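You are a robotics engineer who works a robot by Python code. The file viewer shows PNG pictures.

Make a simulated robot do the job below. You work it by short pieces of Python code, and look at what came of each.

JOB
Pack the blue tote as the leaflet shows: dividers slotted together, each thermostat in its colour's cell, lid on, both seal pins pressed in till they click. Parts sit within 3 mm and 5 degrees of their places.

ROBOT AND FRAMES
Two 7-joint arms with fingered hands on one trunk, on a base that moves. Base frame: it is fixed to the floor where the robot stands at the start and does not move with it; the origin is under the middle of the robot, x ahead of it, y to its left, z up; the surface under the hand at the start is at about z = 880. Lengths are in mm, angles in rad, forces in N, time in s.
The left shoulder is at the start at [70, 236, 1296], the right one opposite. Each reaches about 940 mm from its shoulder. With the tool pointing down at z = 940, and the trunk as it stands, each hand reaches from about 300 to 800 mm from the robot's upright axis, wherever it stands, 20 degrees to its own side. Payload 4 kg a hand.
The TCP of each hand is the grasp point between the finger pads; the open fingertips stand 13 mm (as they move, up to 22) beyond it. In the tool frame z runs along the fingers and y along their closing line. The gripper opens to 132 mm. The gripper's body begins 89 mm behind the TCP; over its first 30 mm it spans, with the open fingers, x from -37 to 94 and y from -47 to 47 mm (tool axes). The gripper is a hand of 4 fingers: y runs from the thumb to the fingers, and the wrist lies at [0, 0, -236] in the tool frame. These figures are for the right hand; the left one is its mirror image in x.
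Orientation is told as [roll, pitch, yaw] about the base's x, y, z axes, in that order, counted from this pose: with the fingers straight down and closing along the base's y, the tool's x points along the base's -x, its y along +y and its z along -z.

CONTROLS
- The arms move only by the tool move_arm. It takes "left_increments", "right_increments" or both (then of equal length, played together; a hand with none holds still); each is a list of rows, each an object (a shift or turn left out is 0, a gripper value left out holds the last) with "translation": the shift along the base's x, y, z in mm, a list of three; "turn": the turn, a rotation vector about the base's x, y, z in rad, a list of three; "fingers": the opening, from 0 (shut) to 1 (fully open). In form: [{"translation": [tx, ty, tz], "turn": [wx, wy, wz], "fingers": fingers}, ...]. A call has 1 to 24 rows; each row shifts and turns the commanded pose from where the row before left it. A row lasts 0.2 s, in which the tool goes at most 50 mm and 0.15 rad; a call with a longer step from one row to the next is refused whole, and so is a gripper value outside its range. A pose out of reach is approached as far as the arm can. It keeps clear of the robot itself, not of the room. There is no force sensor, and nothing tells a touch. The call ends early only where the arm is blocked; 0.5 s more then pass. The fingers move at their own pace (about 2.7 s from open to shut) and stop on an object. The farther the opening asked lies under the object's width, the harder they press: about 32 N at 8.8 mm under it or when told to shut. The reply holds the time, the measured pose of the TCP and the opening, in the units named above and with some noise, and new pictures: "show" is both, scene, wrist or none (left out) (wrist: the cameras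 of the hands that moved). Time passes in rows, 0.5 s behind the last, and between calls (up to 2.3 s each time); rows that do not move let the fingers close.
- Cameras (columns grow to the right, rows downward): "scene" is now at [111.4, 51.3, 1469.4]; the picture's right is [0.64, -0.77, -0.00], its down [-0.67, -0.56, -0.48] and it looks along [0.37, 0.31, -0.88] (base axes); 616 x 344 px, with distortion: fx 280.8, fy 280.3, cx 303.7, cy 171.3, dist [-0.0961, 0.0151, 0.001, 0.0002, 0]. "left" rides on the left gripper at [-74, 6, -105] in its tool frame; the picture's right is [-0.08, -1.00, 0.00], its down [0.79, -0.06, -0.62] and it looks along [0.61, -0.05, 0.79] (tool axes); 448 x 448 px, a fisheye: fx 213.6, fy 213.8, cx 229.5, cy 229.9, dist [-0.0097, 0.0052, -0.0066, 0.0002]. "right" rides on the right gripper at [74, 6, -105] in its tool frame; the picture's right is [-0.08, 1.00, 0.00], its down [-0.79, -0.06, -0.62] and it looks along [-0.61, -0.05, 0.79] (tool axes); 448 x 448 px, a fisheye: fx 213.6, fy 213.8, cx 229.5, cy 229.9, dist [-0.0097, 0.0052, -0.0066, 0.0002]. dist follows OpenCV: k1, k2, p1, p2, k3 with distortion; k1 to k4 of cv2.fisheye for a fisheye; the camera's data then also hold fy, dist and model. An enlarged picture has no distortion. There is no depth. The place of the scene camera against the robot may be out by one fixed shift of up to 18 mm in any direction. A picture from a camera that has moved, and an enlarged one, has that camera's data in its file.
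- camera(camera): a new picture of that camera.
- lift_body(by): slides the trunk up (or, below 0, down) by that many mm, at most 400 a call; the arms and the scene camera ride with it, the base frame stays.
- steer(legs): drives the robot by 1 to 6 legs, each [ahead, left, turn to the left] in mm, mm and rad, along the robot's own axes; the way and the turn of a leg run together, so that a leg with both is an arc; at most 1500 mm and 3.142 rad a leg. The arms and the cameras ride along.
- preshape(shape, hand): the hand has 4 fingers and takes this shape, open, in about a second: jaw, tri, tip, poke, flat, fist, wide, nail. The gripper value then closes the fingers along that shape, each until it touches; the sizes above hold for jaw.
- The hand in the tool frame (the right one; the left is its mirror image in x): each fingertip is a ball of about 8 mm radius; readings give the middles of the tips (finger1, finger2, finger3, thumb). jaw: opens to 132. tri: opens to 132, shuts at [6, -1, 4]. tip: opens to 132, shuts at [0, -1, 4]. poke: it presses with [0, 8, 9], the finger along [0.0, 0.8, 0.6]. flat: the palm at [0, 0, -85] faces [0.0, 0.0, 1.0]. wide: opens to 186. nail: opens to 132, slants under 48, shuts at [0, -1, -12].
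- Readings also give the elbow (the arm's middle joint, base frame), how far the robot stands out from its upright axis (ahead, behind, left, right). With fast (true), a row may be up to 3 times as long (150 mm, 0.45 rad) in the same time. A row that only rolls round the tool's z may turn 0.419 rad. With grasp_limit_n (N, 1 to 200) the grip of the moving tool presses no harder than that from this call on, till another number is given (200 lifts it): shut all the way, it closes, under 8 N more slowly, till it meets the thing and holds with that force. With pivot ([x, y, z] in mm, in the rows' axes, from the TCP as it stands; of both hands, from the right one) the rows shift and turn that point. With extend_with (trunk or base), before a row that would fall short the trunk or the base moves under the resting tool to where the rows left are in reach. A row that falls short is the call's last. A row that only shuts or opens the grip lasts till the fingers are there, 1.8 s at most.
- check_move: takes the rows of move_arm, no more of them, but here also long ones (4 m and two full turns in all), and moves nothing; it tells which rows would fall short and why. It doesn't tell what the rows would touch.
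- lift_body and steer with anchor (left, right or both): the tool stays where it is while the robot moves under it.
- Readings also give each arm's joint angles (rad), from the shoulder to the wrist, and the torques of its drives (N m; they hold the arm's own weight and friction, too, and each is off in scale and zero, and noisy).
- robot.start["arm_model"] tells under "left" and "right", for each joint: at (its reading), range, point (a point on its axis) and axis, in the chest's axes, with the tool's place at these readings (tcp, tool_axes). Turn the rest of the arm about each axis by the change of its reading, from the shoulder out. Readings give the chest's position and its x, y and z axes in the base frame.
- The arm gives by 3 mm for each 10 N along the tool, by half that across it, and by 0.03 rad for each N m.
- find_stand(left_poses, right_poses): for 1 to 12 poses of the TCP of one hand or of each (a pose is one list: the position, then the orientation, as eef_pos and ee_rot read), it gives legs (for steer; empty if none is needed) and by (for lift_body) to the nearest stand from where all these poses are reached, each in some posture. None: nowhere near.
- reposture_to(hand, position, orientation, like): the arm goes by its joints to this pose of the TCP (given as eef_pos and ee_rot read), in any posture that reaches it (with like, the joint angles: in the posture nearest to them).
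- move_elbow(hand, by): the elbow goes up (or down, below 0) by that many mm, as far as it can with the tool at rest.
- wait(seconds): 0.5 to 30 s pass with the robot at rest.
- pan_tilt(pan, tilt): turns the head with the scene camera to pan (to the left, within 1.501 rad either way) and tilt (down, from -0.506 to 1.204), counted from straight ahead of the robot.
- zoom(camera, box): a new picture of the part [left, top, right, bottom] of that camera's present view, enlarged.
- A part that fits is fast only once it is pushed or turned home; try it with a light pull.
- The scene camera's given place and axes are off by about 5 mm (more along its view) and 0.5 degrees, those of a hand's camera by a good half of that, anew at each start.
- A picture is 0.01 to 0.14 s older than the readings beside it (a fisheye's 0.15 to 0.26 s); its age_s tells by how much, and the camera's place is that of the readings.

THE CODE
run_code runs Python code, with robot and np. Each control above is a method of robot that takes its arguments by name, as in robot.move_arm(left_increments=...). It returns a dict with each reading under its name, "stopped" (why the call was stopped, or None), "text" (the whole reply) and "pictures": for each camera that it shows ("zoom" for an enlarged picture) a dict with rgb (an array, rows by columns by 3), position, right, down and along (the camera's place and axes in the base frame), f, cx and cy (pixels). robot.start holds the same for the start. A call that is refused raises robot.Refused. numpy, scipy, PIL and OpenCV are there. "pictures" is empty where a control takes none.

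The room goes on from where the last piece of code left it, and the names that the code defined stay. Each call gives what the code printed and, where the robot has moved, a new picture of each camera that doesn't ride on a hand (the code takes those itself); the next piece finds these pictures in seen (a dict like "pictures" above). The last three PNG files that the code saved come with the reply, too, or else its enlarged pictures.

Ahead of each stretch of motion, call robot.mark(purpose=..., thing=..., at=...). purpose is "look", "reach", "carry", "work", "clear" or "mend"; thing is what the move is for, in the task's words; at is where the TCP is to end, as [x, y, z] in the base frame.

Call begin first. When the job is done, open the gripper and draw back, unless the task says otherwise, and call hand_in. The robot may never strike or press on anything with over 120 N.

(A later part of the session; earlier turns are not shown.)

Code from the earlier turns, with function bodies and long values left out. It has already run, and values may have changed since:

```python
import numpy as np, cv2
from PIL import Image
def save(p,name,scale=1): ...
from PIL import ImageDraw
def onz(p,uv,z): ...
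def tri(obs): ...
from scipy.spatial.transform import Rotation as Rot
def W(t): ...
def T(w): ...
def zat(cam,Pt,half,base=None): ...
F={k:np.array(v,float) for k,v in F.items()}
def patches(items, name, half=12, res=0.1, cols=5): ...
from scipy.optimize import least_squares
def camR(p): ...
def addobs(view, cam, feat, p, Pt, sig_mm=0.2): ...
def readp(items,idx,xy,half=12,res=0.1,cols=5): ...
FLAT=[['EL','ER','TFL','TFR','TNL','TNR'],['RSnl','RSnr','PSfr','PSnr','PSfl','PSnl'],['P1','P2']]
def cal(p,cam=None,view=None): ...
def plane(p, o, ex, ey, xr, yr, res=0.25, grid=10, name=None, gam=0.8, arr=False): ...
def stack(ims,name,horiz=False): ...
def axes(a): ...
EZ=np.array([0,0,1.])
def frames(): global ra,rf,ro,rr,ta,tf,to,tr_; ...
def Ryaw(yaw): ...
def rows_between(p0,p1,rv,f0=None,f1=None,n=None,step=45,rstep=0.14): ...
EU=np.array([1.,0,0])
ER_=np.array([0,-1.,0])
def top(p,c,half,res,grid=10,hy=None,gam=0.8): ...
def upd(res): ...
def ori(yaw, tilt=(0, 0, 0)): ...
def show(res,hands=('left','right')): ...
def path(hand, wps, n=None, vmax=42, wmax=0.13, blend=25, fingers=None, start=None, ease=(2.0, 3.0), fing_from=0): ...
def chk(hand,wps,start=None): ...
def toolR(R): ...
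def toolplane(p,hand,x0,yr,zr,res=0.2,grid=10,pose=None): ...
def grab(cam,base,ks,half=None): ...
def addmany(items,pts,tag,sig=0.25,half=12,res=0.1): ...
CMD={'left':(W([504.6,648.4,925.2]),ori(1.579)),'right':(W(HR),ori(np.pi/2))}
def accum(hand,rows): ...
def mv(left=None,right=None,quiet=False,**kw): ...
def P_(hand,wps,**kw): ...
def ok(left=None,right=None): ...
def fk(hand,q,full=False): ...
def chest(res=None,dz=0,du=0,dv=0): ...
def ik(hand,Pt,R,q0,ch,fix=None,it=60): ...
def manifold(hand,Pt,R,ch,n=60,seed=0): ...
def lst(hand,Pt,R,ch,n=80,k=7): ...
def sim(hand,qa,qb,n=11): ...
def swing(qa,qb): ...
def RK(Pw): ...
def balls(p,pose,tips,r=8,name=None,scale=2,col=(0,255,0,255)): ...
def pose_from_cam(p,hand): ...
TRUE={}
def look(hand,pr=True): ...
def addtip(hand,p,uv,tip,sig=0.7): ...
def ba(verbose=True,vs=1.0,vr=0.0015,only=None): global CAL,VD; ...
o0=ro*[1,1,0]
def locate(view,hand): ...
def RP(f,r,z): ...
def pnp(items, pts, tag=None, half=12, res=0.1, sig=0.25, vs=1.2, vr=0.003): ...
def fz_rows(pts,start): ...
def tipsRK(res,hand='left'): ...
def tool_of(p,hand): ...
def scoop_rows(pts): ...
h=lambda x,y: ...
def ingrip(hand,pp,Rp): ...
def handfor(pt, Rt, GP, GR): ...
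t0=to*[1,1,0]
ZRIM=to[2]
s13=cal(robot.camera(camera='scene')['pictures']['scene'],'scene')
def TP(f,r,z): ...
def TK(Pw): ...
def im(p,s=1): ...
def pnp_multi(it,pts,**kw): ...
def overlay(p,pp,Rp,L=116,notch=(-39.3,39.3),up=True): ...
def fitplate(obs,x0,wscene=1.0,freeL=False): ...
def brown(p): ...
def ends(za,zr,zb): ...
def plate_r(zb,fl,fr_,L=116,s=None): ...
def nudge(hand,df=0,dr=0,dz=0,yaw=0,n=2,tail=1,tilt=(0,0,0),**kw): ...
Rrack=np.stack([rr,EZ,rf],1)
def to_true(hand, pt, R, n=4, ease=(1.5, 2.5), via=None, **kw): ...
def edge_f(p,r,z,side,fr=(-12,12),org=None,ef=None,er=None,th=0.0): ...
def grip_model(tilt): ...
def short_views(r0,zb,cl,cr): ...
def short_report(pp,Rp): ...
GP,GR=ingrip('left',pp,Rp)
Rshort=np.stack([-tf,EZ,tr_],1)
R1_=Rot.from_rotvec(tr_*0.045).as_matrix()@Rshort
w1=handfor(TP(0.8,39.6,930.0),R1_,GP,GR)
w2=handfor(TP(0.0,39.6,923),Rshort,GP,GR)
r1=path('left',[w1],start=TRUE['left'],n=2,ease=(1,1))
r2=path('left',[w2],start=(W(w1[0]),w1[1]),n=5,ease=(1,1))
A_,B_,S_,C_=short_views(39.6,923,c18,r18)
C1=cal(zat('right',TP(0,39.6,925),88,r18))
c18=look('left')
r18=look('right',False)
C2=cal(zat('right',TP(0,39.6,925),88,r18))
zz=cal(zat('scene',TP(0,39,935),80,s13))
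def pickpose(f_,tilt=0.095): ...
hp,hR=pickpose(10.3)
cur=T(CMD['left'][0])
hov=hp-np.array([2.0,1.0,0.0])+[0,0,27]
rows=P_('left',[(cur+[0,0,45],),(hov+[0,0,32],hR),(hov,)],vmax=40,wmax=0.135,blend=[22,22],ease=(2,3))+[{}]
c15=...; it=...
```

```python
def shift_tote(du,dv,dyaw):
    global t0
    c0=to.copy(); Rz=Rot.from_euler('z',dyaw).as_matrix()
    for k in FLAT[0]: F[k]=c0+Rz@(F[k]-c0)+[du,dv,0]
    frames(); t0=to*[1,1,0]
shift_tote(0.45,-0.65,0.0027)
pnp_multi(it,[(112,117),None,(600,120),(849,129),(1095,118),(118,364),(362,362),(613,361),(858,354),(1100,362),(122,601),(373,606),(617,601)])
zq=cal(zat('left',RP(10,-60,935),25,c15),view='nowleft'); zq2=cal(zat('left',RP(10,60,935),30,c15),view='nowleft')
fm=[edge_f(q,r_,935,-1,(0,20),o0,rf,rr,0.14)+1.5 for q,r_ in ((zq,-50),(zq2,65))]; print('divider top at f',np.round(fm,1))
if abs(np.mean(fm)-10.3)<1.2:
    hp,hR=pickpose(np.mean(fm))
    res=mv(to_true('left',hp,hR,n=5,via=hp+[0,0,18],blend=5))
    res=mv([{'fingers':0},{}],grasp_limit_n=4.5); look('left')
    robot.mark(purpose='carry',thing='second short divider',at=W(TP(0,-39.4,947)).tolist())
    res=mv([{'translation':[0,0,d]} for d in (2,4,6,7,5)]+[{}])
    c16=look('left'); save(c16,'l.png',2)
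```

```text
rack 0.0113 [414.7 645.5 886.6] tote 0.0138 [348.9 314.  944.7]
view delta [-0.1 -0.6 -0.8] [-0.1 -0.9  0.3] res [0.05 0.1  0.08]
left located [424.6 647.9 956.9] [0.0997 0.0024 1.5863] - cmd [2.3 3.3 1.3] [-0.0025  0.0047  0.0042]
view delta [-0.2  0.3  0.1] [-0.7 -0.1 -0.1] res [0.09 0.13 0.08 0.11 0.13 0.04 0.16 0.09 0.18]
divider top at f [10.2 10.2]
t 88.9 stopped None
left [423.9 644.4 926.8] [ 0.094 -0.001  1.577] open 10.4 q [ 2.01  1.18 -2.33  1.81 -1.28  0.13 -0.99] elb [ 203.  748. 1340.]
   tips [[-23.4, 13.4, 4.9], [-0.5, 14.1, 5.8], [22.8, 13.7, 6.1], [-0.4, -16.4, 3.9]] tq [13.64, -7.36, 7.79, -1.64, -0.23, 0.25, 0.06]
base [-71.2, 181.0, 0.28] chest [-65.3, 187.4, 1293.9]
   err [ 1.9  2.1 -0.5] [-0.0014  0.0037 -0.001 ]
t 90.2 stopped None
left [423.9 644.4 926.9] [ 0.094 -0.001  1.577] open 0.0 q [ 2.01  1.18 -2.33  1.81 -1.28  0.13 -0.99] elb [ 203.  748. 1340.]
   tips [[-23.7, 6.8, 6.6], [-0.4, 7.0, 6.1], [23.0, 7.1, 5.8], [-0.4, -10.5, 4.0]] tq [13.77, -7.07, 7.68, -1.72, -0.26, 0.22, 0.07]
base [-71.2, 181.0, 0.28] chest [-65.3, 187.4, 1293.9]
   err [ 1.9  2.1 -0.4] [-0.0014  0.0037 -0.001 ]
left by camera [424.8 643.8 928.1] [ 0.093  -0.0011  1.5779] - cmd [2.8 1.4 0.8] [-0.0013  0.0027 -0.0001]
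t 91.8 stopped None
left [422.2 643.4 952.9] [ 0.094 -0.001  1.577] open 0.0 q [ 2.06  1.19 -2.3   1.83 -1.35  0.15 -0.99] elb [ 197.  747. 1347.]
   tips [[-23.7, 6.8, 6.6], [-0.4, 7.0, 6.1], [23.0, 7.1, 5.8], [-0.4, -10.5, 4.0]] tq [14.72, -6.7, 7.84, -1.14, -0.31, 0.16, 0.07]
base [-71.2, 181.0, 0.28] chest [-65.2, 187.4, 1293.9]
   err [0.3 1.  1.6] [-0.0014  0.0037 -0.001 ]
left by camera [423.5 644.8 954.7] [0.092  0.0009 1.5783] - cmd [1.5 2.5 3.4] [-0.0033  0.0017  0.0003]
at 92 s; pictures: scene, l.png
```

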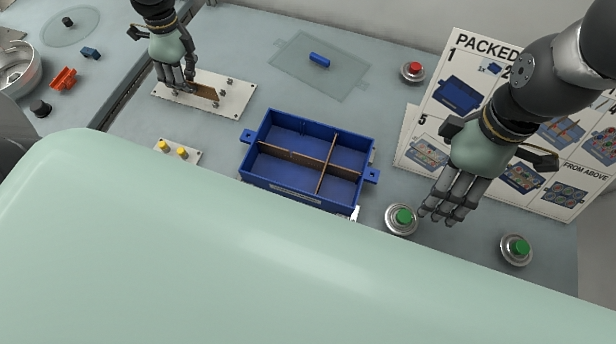

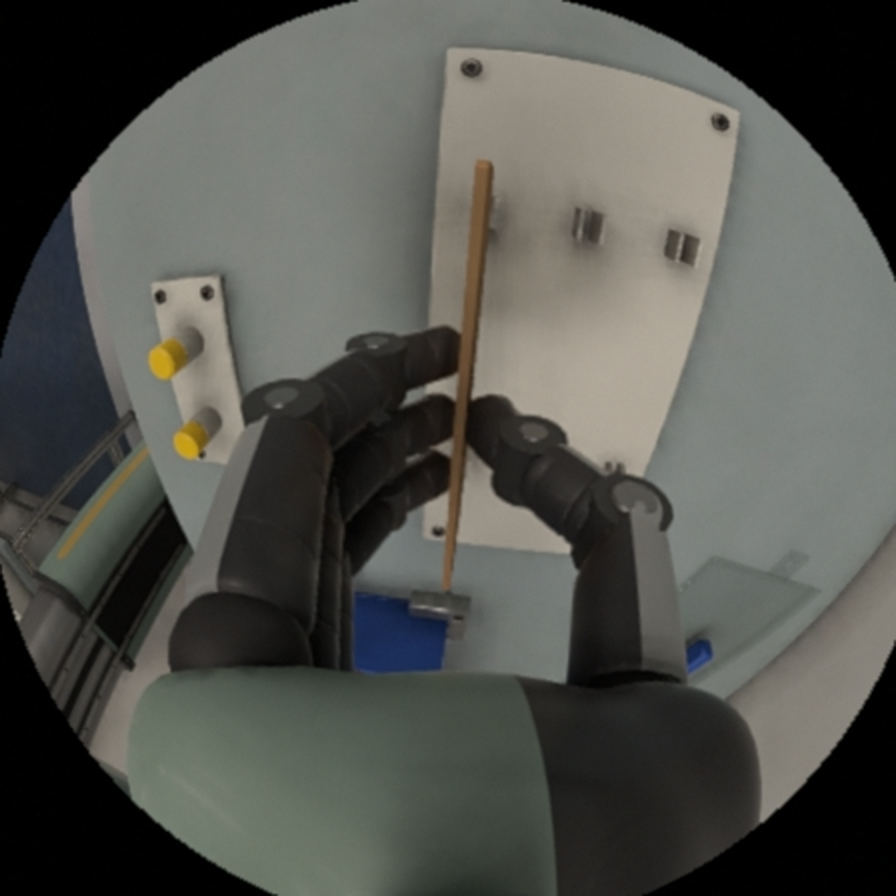

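```python
Rshort=np.stack([-tf,EZ,tr_],1)
g0,g1=grip_model(0.11); g0=g0+[-1.5,0,-0.7]
hp,hR=handfor(TP(0,-39.5,ZRIM+6),Rshort,g0,g1); print(hp.round(1))
hp=hp-[3.3,1.6,0.6]; hR=Rot.from_rotvec(W([0,-0.005,-0.002]))*hR; cur=T(CMD['left'][0])
rows=P_('left',[([cur[0],cur[1],1010],),([hp[0],hp[1],1015],hR),(hp,)],vmax=38,wmax=0.125,blend=[28,18],ease=(2.5,4))+[{},{}]
print(len(rows))
if ok(rows):
    res=mv(rows); c17=look('left'); r17=look('right',False); s13=cal(robot.camera(camera='scene')['pictures']['scene'],'scene')
    it=grab('left',c17,['TFR','TFL','ER','EL','TNR'])+grab('scene',s13,['ER','TFR','TNL','TNR'])+grab('right',r17,['ER','TFR','TNR']); patches(it,'p.png')
    A_,B_,S_,C_=short_views(-39.5,951,c17,r17)
    zfar=cal(zat('right',TP(72,-39.5,968),30,r17)); znear=cal(zat('right',TP(-72,-39.5,968),30,r17))
    stack([stack([im(A_),im(B_),im(zfar)],'o1.png',True),stack([im(S_),im(znear)],'o1.png',True)],'o1.png')
```

```text
[346.9 354.1 993.6]
19
t 96.5 stopped None
left [344.7 353.9 993.9] [ 0.112 -0.002  0.014] open 0.0 q [ 2.04  0.5  -2.04  2.38 -1.23  0.13 -1.33] elb [ 346.  577. 1423.]
   tips [[-23.7, 6.8, 6.6], [-0.4, 7.0, 6.1], [23.0, 7.1, 5.8], [-0.4, -10.5, 4.0]] tq [14.78, -1.44, 5.65, -2.51, -0.21, 0.1, 0.01]
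base [-71.2, 181.0, 0.28] chest [-64.8, 186.8, 1294.6]
   err [1.1 1.4 0.9] [0.002  0.003  0.0022]
left by camera [346.6 353.5 994.3] [ 0.1121 -0.0033  0.0145] - cmd [3.  1.  1.3] [0.0021 0.0017 0.0027]
at 96 s; pictures: scene, p.png, o1.png
```

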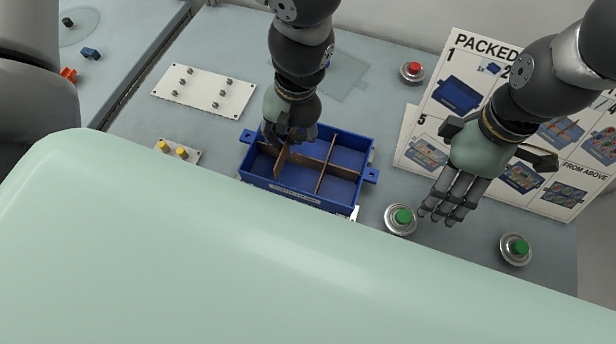

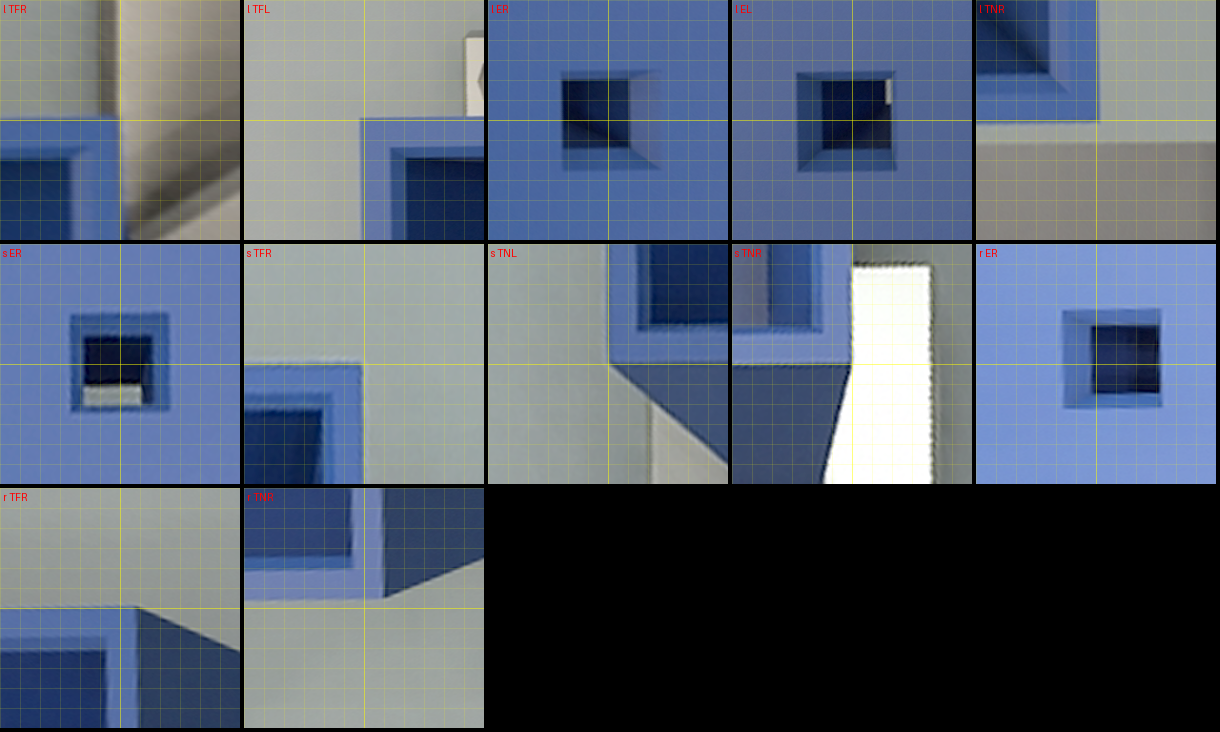

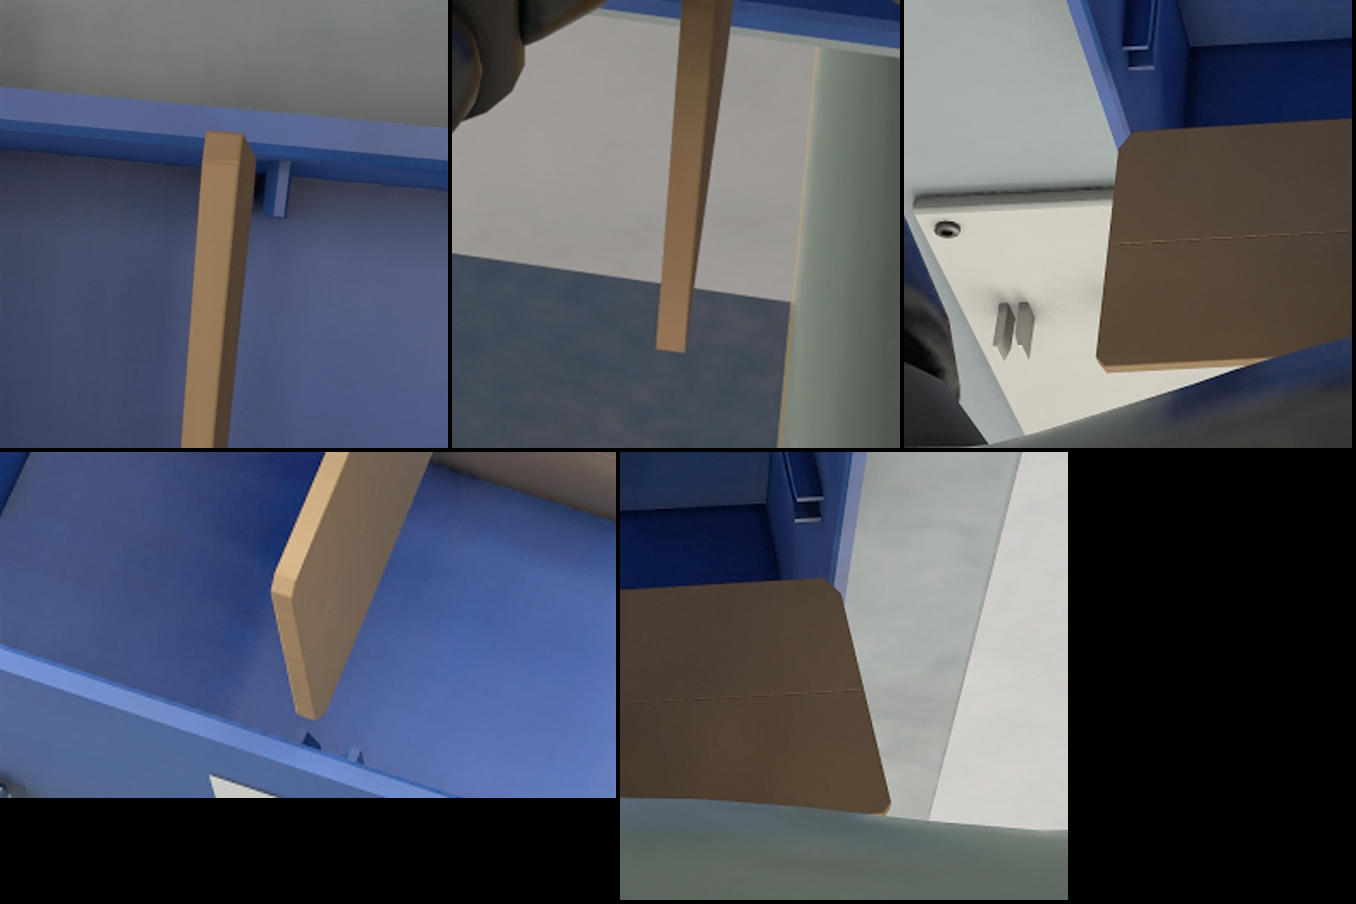

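```python
pnp_multi(it,[(119,118),(360,119),(611,120),(847,121),(1099,121),(120,362),(361,364),(610,363),(851,365),(1112,358),(137,607),(385,597)],vs=1.5,vr=0.004)
A_=cal(A_,view='nowleft'); B_=cal(B_,view='nowleft'); S_=cal(S_,view='nowscene'); zfar=cal(zfar,view='nowright'); znear=cal(znear,view='nowright')
obs=[(A_,(203,160),(-74.5,50,-1.5)),(A_,(239,163),(-74.5,50,1.5)),(A_,(206,131),(-76.5,48,-1.5)),(A_,(242,134),(-76.5,48,1.5)),(A_,(182,445),(0,50,-1.5),0),(A_,(229,445),(0,0,1.5),0),
(B_,(204,349),(74.5,50,-1.5)),(B_,(233,352),(74.5,50,1.5)),
(S_,(273,141),(76.5,48,-1.5)),(S_,(292,146),(76.5,48,1.5)),(S_,(297,263),(76.5,4,-1.5)),(S_,(315,267),(76.5,4,1.5)),
(zfar,(228,132),(-73.5,0,1.5)),(zfar,(193,356),(-76.5,48,1.5)),(zfar,(207,243),(-76.5,25,1.5)),(zfar,(215,151),(-76.5,4,1.5)),(znear,(270,349),(76.5,48,1.5)),(znear,(243,237),(76.5,25,1.5)),(znear,(205,127),(73.5,0,1.5)),(znear,(221,143),(76.5,4,1.5))]
pp,Rp=fitplate(obs,(TP(0,-39.5,951),-tf),1.0,True); short_report(pp,Rp)
GP,GR=ingrip('left',pp,Rp); print(GP.round(2),GR.round(4))
print('far right rib',TK(onz(A_,(282,188),ZRIM-10.5)),'near ribs',TK(onz(S_,(305,283),ZRIM-10.5)),TK(onz(S_,(356,298),ZRIM-10.5)))
```

```text
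view delta [-0.3 -0.2 -0.3] [-0.3 -1.  -0.5] res [0.09 0.01 0.1  0.05 0.08]
left located [346.4 353.3 993.9] [ 0.1117 -0.0043  0.0139] - cmd [2.8 0.8 0.9] [0.0018 0.0007 0.0021]
view delta [-0.4  0.3  0.8] [ 1.8  1.4 -0.6] res [0.1  0.03 0.09]
right located [ 344.8   73.  1042.9] [ 0.002  -0.0006  1.5736] - cmd [-0.2 -2.   2.9] [0.0006 0.002  0.0028]
view delta [-0.  -0.   0.5] [ 0.1  0.4 -0.3] res [0.17 0.17 0.11 0.2 ]
res [0.23 0.24 0.14 0.17 0.07 0.46 0.15 0.24 0.24 0.17 0.21 0.24 0.31 0.32 0.63 0.37 0.28 0.22 0.39 0.14] dL 0.14
far/near bottom, far/near top [[76.1, -39.9, 951.6], [-76.9, -38.9, 950.9], [75.9, -39.1, 1001.6], [-77.1, -38.1, 1000.9]]
[-1.37 -4.78 42.36] [[ 1.     -0.0003 -0.0062]
 [-0.0062  0.0955 -0.9954]
 [-0.0009 -0.9954 -0.0955]]
far right rib [ 74.5 -34.9 934.2] near ribs [-72.7 -42.7 934.2] [-72.4 -34.7 934.2]
at 96 s; pictures: none, as the robot has not moved
```

```python
hp,hR=handfor(TP(0,-39.1,936.3),Rshort,GP,GR)
rows=to_true('left',hp,hR,n=7,via=hp+[0,0,12.5],blend=1,ease=(1.3,1.5))+[{},{}]
res=mv(rows); c18=look('left'); r18=look('right',False)
it=grab('left',c18,['TFR','TFL','ER','EL','TNR']); patches(it,'p.png')
A_,B_,S_,C_=short_views(-39.5,936,c18,r18)
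zfar=cal(zat('right',TP(72,-39.5,955),30,r18),view='nowright'); znear=cal(zat('right',TP(-72,-39.5,955),30,r18),view='nowright')
stack([stack([im(A_),im(B_),im(zfar)],'o1.png',True),stack([im(S_),im(znear)],'o1.png',True)],'o1.png')
```

```text
t 98.3 stopped None
left [347.3 354.6 978.6] [0.095 0.002 0.009] open 0.0 q [ 2.    0.52 -2.06  2.37 -1.22  0.09 -1.36] elb [ 346.  584. 1413.]
   tips [[-23.7, 6.8, 6.6], [-0.4, 7.0, 6.1], [23.0, 7.1, 5.8], [-0.4, -10.5, 4.0]] tq [15.7, -2.13, 5.77, -1.74, -0.26, 0.19, 0.05]
base [-71.2, 181.0, 0.28] chest [-64.7, 186.8, 1294.7]
   err [3.1 1.7 0.6] [0.0011 0.003  0.0036]
left by camera [346.9 354.9 978.7] [0.0958 0.0004 0.0095] - cmd [2.7 1.9 0.6] [0.0019 0.0014 0.004 ]
at 98 s; pictures: scene, p.png, o1.png
```

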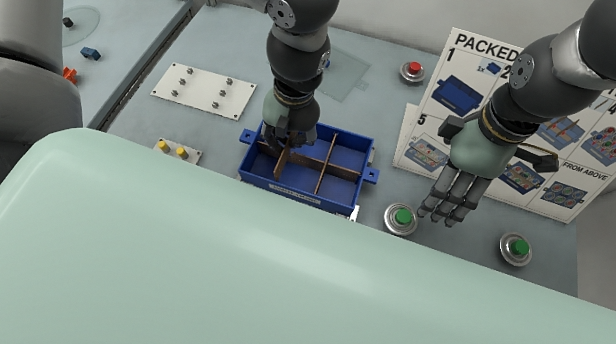

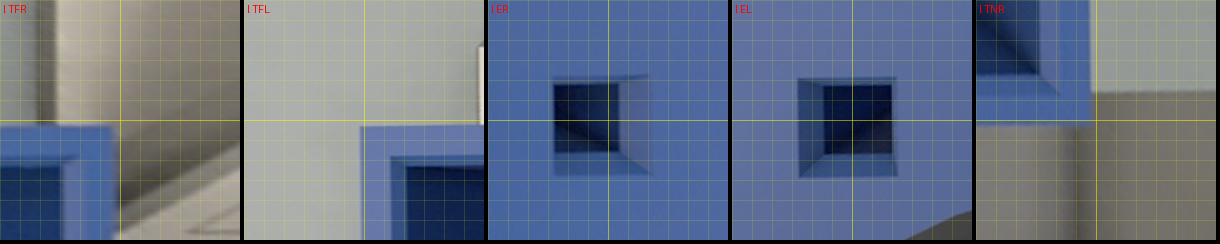

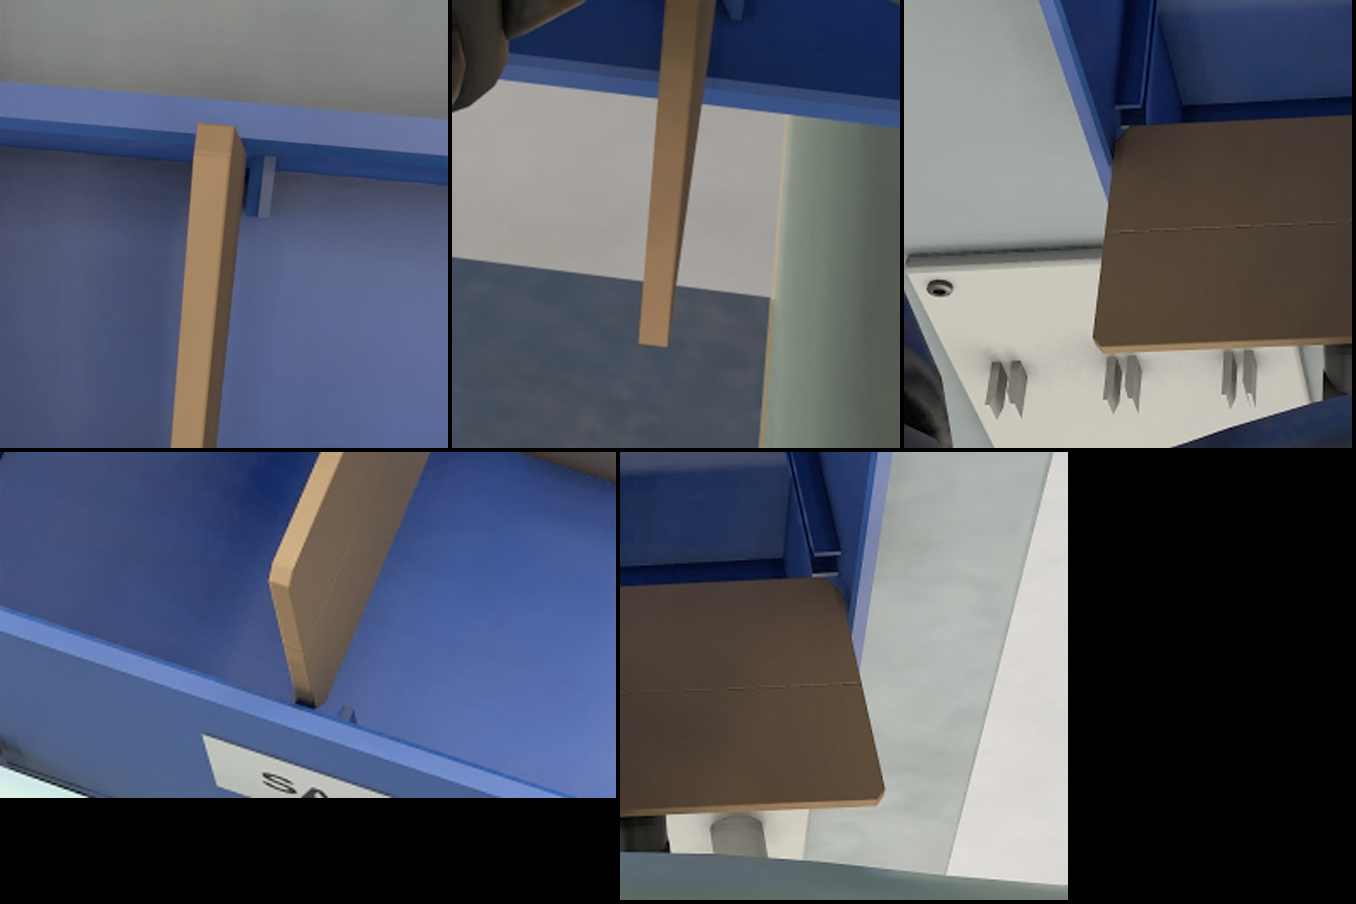

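```python
pnp(it,[(112,126),(360,126),(603,125),(847,127),(1091,125)])
A_=cal(A_,view='nowleft'); B_=cal(B_,view='nowleft')
obs=[(A_,(195,153),(-74.5,50,-1.5)),(A_,(231,156),(-74.5,50,1.5)),(A_,(198,124),(-76.5,48,-1.5)),(A_,(234,126),(-76.5,48,1.5)),(A_,(171,445),(0,50,-1.5),0),(A_,(217,445),(0,0,1.5),0),
(B_,(187,343),(74.5,50,-1.5)),(B_,(215,346),(74.5,50,1.5)),
(S_,(270,130),(76.5,48,-1.5)),(S_,(289,135),(76.5,48,1.5)),(S_,(296,248),(76.5,0,-1.5),1),
(zfar,(225,127),(-73.5,0,1.5)),(zfar,(189,339),(-76.5,48,1.5)),(zfar,(203,233),(-76.5,25,1.5)),(znear,(265,337),(76.5,48,1.5)),(znear,(239,231),(76.5,25,1.5)),(znear,(205,126),(73.5,0,1.5))]
pp,Rp=fitplate(obs,(TP(0,-39.5,936),-tf),1.0,True); short_report(pp,Rp)
GP,GR=ingrip('left',pp,Rp); print(GP.round(2),GR.round(4))
```

```text
view delta [ 0.5 -0.3  0.1] [-0.8 -1.  -0.2] res [0.08 0.03 0.07 0.04 0.02]
left located [347.5 354.5 978.7] [ 0.095  -0.0006  0.0093] - cmd [3.3 1.5 0.6] [0.0011 0.0004 0.0038]
res [0.18 0.17 0.07 0.15 0.02 0.21 0.32 0.39 0.37 0.07 0.04 0.15 0.17 0.55 0.16 0.4  0.52] dL -0.04
far/near bottom, far/near top [[77.0, -39.6, 936.0], [-76.0, -39.5, 936.8], [77.2, -39.7, 986.0], [-75.8, -39.6, 986.8]]
[-1.38 -4.98 41.99] [[ 1.     -0.0054 -0.0051]
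 [-0.0046  0.0971 -0.9953]
 [-0.0059 -0.9953 -0.0971]]
at 98 s; pictures: none, as the robot has not moved
```

```python
rows=[{'translation':W(-tf*0.35+tr_*0.5-EZ*1.0).tolist()},{'translation':[0,0,-1.5]},{'translation':[0,0,-2]},{'translation':[0,0,-2.5]},{'translation':[0,0,-2.5]},{'translation':[0,0,-2.5]},{}]
res=mv(rows); c18=look('left'); r18=look('right',False)
A_,B_,S_,C_=short_views(-39.5,924,c18,r18)
stack([stack([im(A_),im(B_),im(C_)],'o1.png',True),im(S_)],'o1.png')
```

```text
t 99.9 stopped None
left [345.  353.9 966.2] [0.095 0.002 0.009] open 0.0 q [ 1.97  0.51 -2.08  2.36 -1.21  0.05 -1.36] elb [ 353.  577. 1404.]
   tips [[-23.7, 6.8, 6.6], [-0.4, 7.0, 6.1], [23.0, 7.1, 5.8], [-0.4, -10.5, 4.0]] tq [15.52, -1.29, 5.84, -0.99, -0.27, 0.2, 0.04]
base [-71.2, 181.0, 0.28] chest [-64.6, 186.8, 1294.6]
   err [1.2 1.5 0.2] [0.0011 0.003  0.0036]
left by camera [346.1 353.9 966.6] [0.0958 0.0008 0.0085] - cmd [2.2 1.5 0.5] [0.0019 0.0018 0.0031]
at 100 s; pictures: scene, o1.png
```

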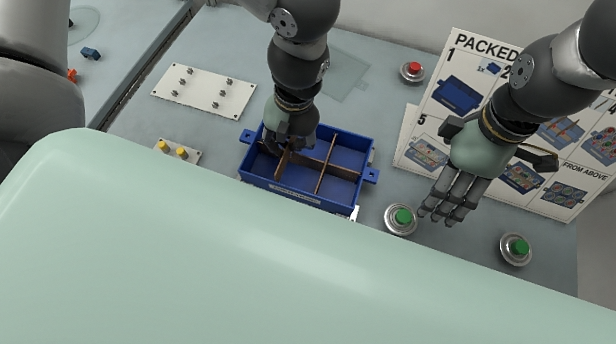

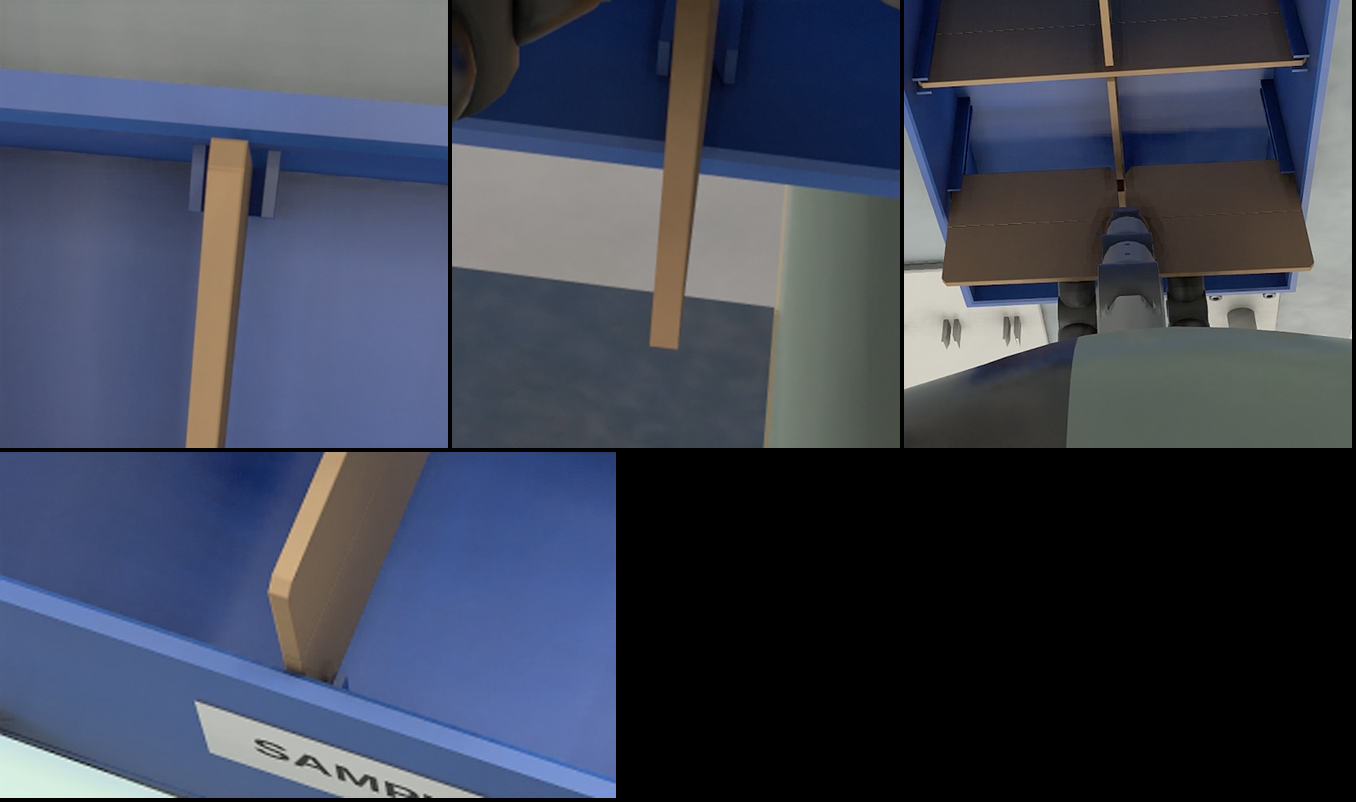

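```python
rows=[{'translation':W(tf*0.08-EZ*d).tolist()} for d in (2,3,3.5,3.5,3,2)]+[{}]
res=mv(rows)
res=mv([{'fingers':14/132},{}],grasp_limit_n=20); c18=look('left'); r18=look('right',False)
C2=cal(zat('right',TP(0,-39.6,925),95,r18)); zz=cal(zat('scene',TP(0,0,925),110,s13))
stack([im(C2).resize((692,692)),im(zz).resize((1232,692))],'o1.png')
```

```text
t 101.4 stopped None
left [346.1 354.  950.7] [0.095 0.001 0.009] open 0.0 q [ 1.93  0.5  -2.1   2.34 -1.2   0.01 -1.37] elb [ 360.  576. 1394.]
   tips [[-23.7, 6.8, 6.6], [-0.4, 7.0, 6.1], [23.0, 7.1, 5.8], [0.4, -8.4, 3.7]] tq [15.76, -1.64, 5.56, -1.2, -0.06, 0.15, 0.05]
base [-71.2, 181.0, 0.28] chest [-64.7, 186.8, 1294.7]
   err [1.8 1.6 1.7] [0.0011 0.002  0.0036]
t 103.3 stopped None
left [345.9 353.6 951.1] [0.093 0.001 0.009] open 16.3 q [ 1.93  0.5  -2.1   2.34 -1.2   0.01 -1.37] elb [ 359.  578. 1392.]
   tips [[-23.1, 14.6, 5.1], [-0.1, 14.4, 5.2], [23.4, 15.1, 4.8], [-1.1, -20.3, 3.9]] tq [15.74, -0.69, 5.49, -0.85, -0.34, 0.28, 0.05]
base [-71.2, 181.0, 0.28] chest [-64.8, 186.6, 1294.7]
   err [1.5 1.1 2.1] [-0.0009  0.002   0.0036]
left by camera [347.4 352.8 951.7] [ 0.0951 -0.0009  0.0073] - cmd [3.  0.3 2.6] [0.0013 0.0001 0.0018]
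at 103 s; pictures: scene, o1.png
```

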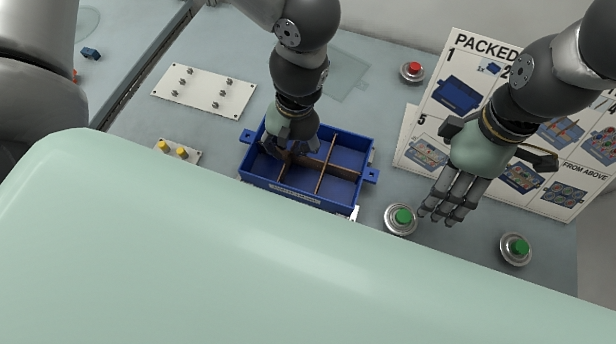

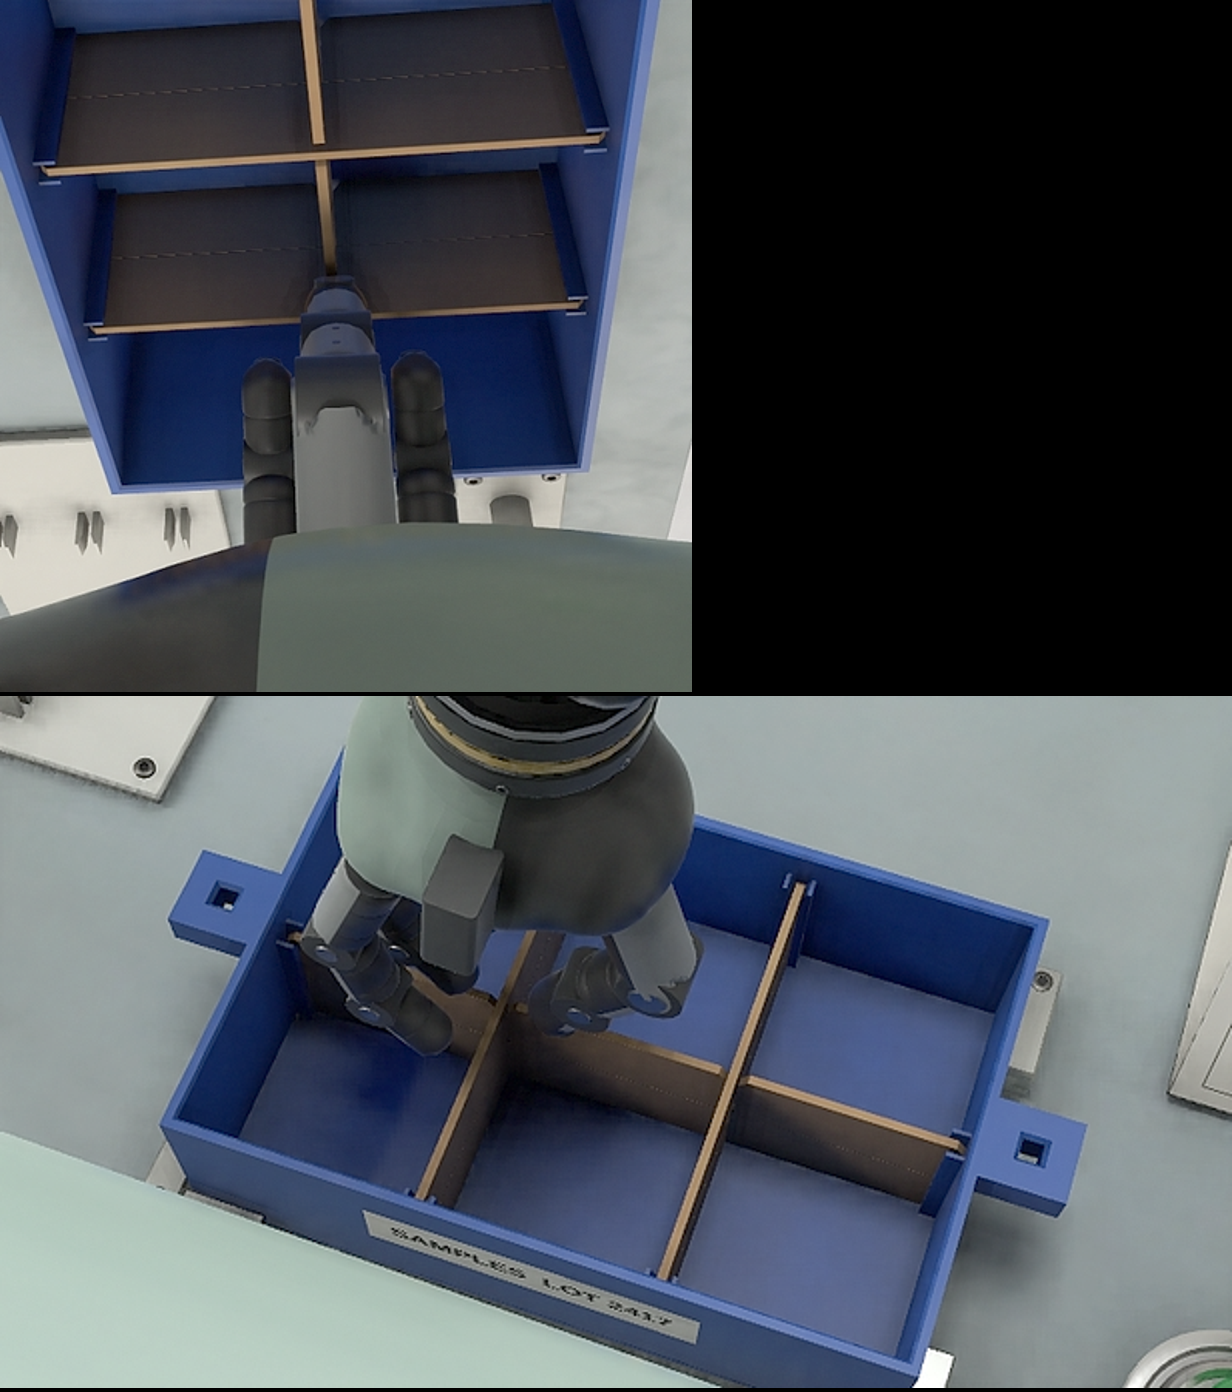

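```python
robot.mark(purpose='reach',thing='first green thermostat',at=W([297.5,93,922]).tolist())
res=upd(robot.preshape(shape='tip',hand='right')); show(res,['right'])
r20=look('right'); save(r20,'r.png',2)
zz=cal(zat('scene',[330,70,1075],85,s13)); save(zz,'o1.png',2)
```

```text
t 104.2 stopped None
right [ 344.4   73.  1040.3] [0.002 0.    1.574] open 132.3 q [ 2.28  0.49 -2.12  2.41 -1.    0.28  0.25] elb [ 309. -178. 1490.]
   tips [[23.0, 100.4, -9.8], [-0.5, 74.1, 5.1], [-22.4, 99.3, -9.9], [-0.1, -76.5, 4.2]] tq [14.41, -0.24, 5.8, -1.7, -0.01, 0.02, -0.16]
base [-71.2, 181.0, 0.28] chest [-64.7, 186.7, 1294.6]
right by camera [ 345.4   72.5 1041.8] [0.0008 0.0012 1.5744] - cmd [ 0.4 -2.5  1.8] [-0.0012  0.0008  0.0036]
at 105 s; pictures: scene, r.png, o1.png
```

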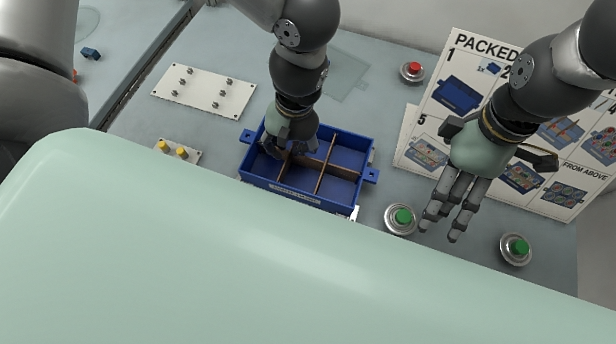

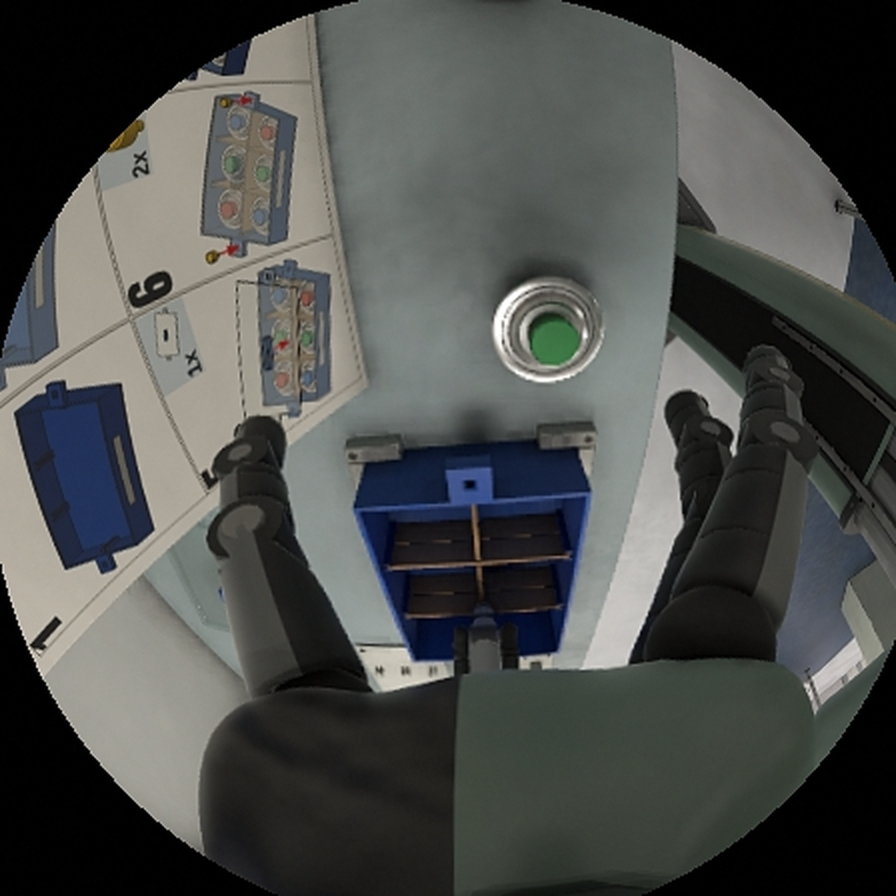

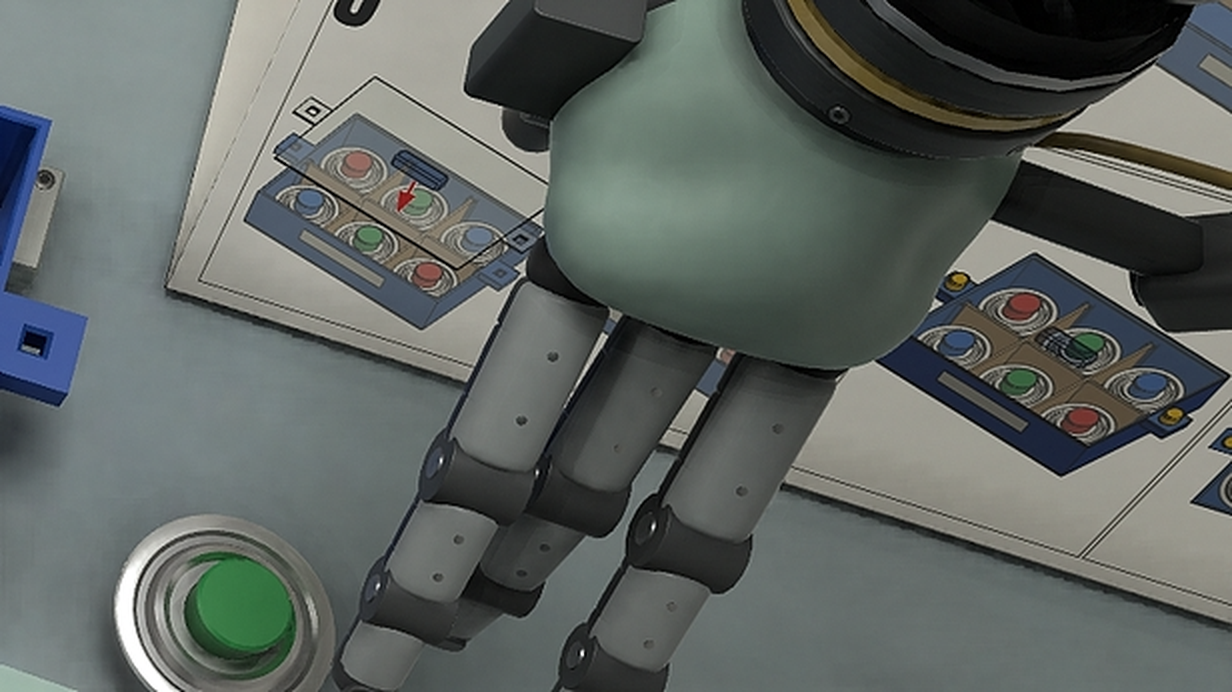

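```python
def colmask(im_,col):
    a=im_.astype(float); R,G,B=a[...,0],a[...,1],a[...,2]; s=R+G+B+15
    return {'g':(G-np.maximum(R,B))/s,'r':(R-np.maximum(G,B))/s,'b':(B-np.maximum(R,G))/s,'y':((R+G)/2-B)/s}[col]
def knob(p,c,z,col,r=15.0,half=32,th=None,name=None,span=80,freeR=False,pr=False):
    c=np.array([c[0],c[1],z],float)
    im_,xs,ys=plane(p,c,ER_,EU,(-half,half),(-half,half),0.15,arr=True); m=colmask(im_,col)
    if th is None: th=0.5*np.percentile(m,93)
    mask=cv2.morphologyEx((m>th).astype(np.uint8),cv2.MORPH_OPEN,np.ones((15,15),np.uint8))
    dt=cv2.distanceTransform(mask,cv2.DIST_L2,5); 
    cp=T(p['position'])-c; away=-np.array([-cp[1],cp[0]]); away/=np.linalg.norm(away)
    I,J=np.where(dt>=0.93*dt.max()); k=np.argmax(xs[J]*away[0]+ys[I]*away[1]); q=np.array([xs[J[k]],ys[I[k]]]); a0=np.arctan2(away[1],away[0])
    for it_ in range(3):
        pts=[]
        for a in a0+np.radians(np.linspace(-span,span,50)):
            rs=np.arange(r-4,r+4,0.05); X=q[0]+rs*np.cos(a); Y=q[1]+rs*np.sin(a)
            v=cv2.remap(m.astype(np.float32),((X-xs[0])/0.15).astype(np.float32)[None],((ys[0]-Y)/0.15).astype(np.float32)[None],cv2.INTER_LINEAR)[0]
            k=np.where(v<th)[0]
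            if len(k) and k[0]>0: pts.append([X[k[0]],Y[k[0]]])
        pts=np.array(pts)
        s=least_squares(lambda x:np.r_[np.linalg.norm(pts-x[:2],axis=1)-x[2],(x[2]-r)*(0.01 if freeR else 30)],np.r_[q,r],loss='cauchy',f_scale=0.15); q=s.x[:2]
    out=c+EU*q[1]+ER_*q[0]
    if pr: print('knob',p['cam'],out.round(1),'r',s.x[2].round(2),'n',len(pts),'med res',np.median(np.abs(s.fun)).round(2))
    J=Image.fromarray(np.clip(255*(im_/255.)**0.7,0,255).astype(np.uint8)); d=ImageDraw.Draw(J); x,y,R_=(q[0]-xs[0])/0.15,(ys[0]-q[1])/0.15,s.x[2]/0.15
    d.ellipse([x-R_,y-R_,x+R_,y+R_],outline=(255,255,0)); knob.img=J
    return out
s20=cal(robot.camera(camera='scene')['pictures']['scene'],'scene')
g1s=cal(zat('scene',[298,93,915],40,s20),view='nowscene'); g1r=cal(zat('right',[298,93,915],42,r20),view='nowright'); g1l=cal(zat('left',[298,93,915],45,c18),view='nowleft')
ims=[]
for z in (922,924):
    for p in (g1s,g1r,g1l):
        knob(p,[298,93],z,'g',freeR=True,pr=True); ims.append(knob.img)
stack(ims[:3],'o1.png',True)
g2s=cal(zat('scene',[320,-152,915],40,s20),view='nowscene'); G2=knob(g2s,[320,-152],923,'g',pr=True); knob.img.save('o2.png')
```

```text
knob scene [292.7  95.7 922. ] r 20.33 n 50 med res 0.07
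knob right [296.4  94.  922. ] r 15.01 n 50 med res 0.04
knob left [294.6  86.5 922. ] r 13.92 n 50 med res 0.03
knob scene [292.1  96.1 924. ] r 20.21 n 50 med res 0.07
knob right [296.9  93.2 924. ] r 14.88 n 50 med res 0.04
knob left [296.4  90.4 924. ] r 13.73 n 50 med res 0.03
knob scene [ 315.1 -150.7  923. ] r 15.0 n 50 med res 0.1
at 105 s; pictures: o1.png, o2.png
```

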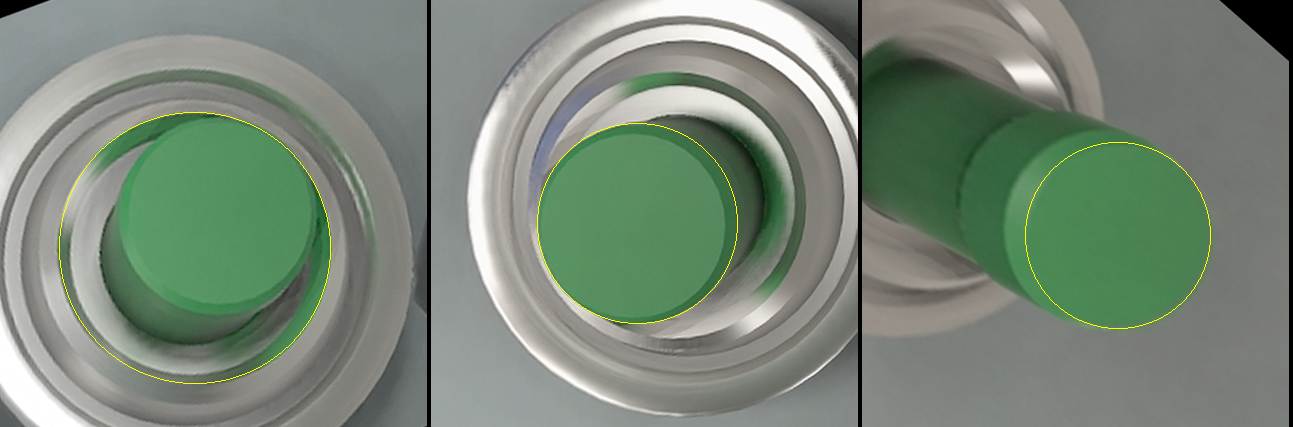

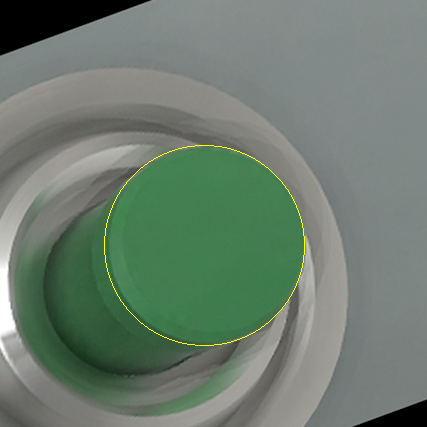

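```python
import inspect
sp=robot.camera(camera='scene')['pictures']['scene']; save(sp,'s.png',2)
rp=look('right'); save(rp,'r.png',2)
```

```text
right by camera [ 345.4   72.5 1041.8] [0.0008 0.0013 1.5744] - cmd [ 0.4 -2.5  1.8] [-0.0013  0.0008  0.0036]
at 105 s; pictures: s.png, r.png
```

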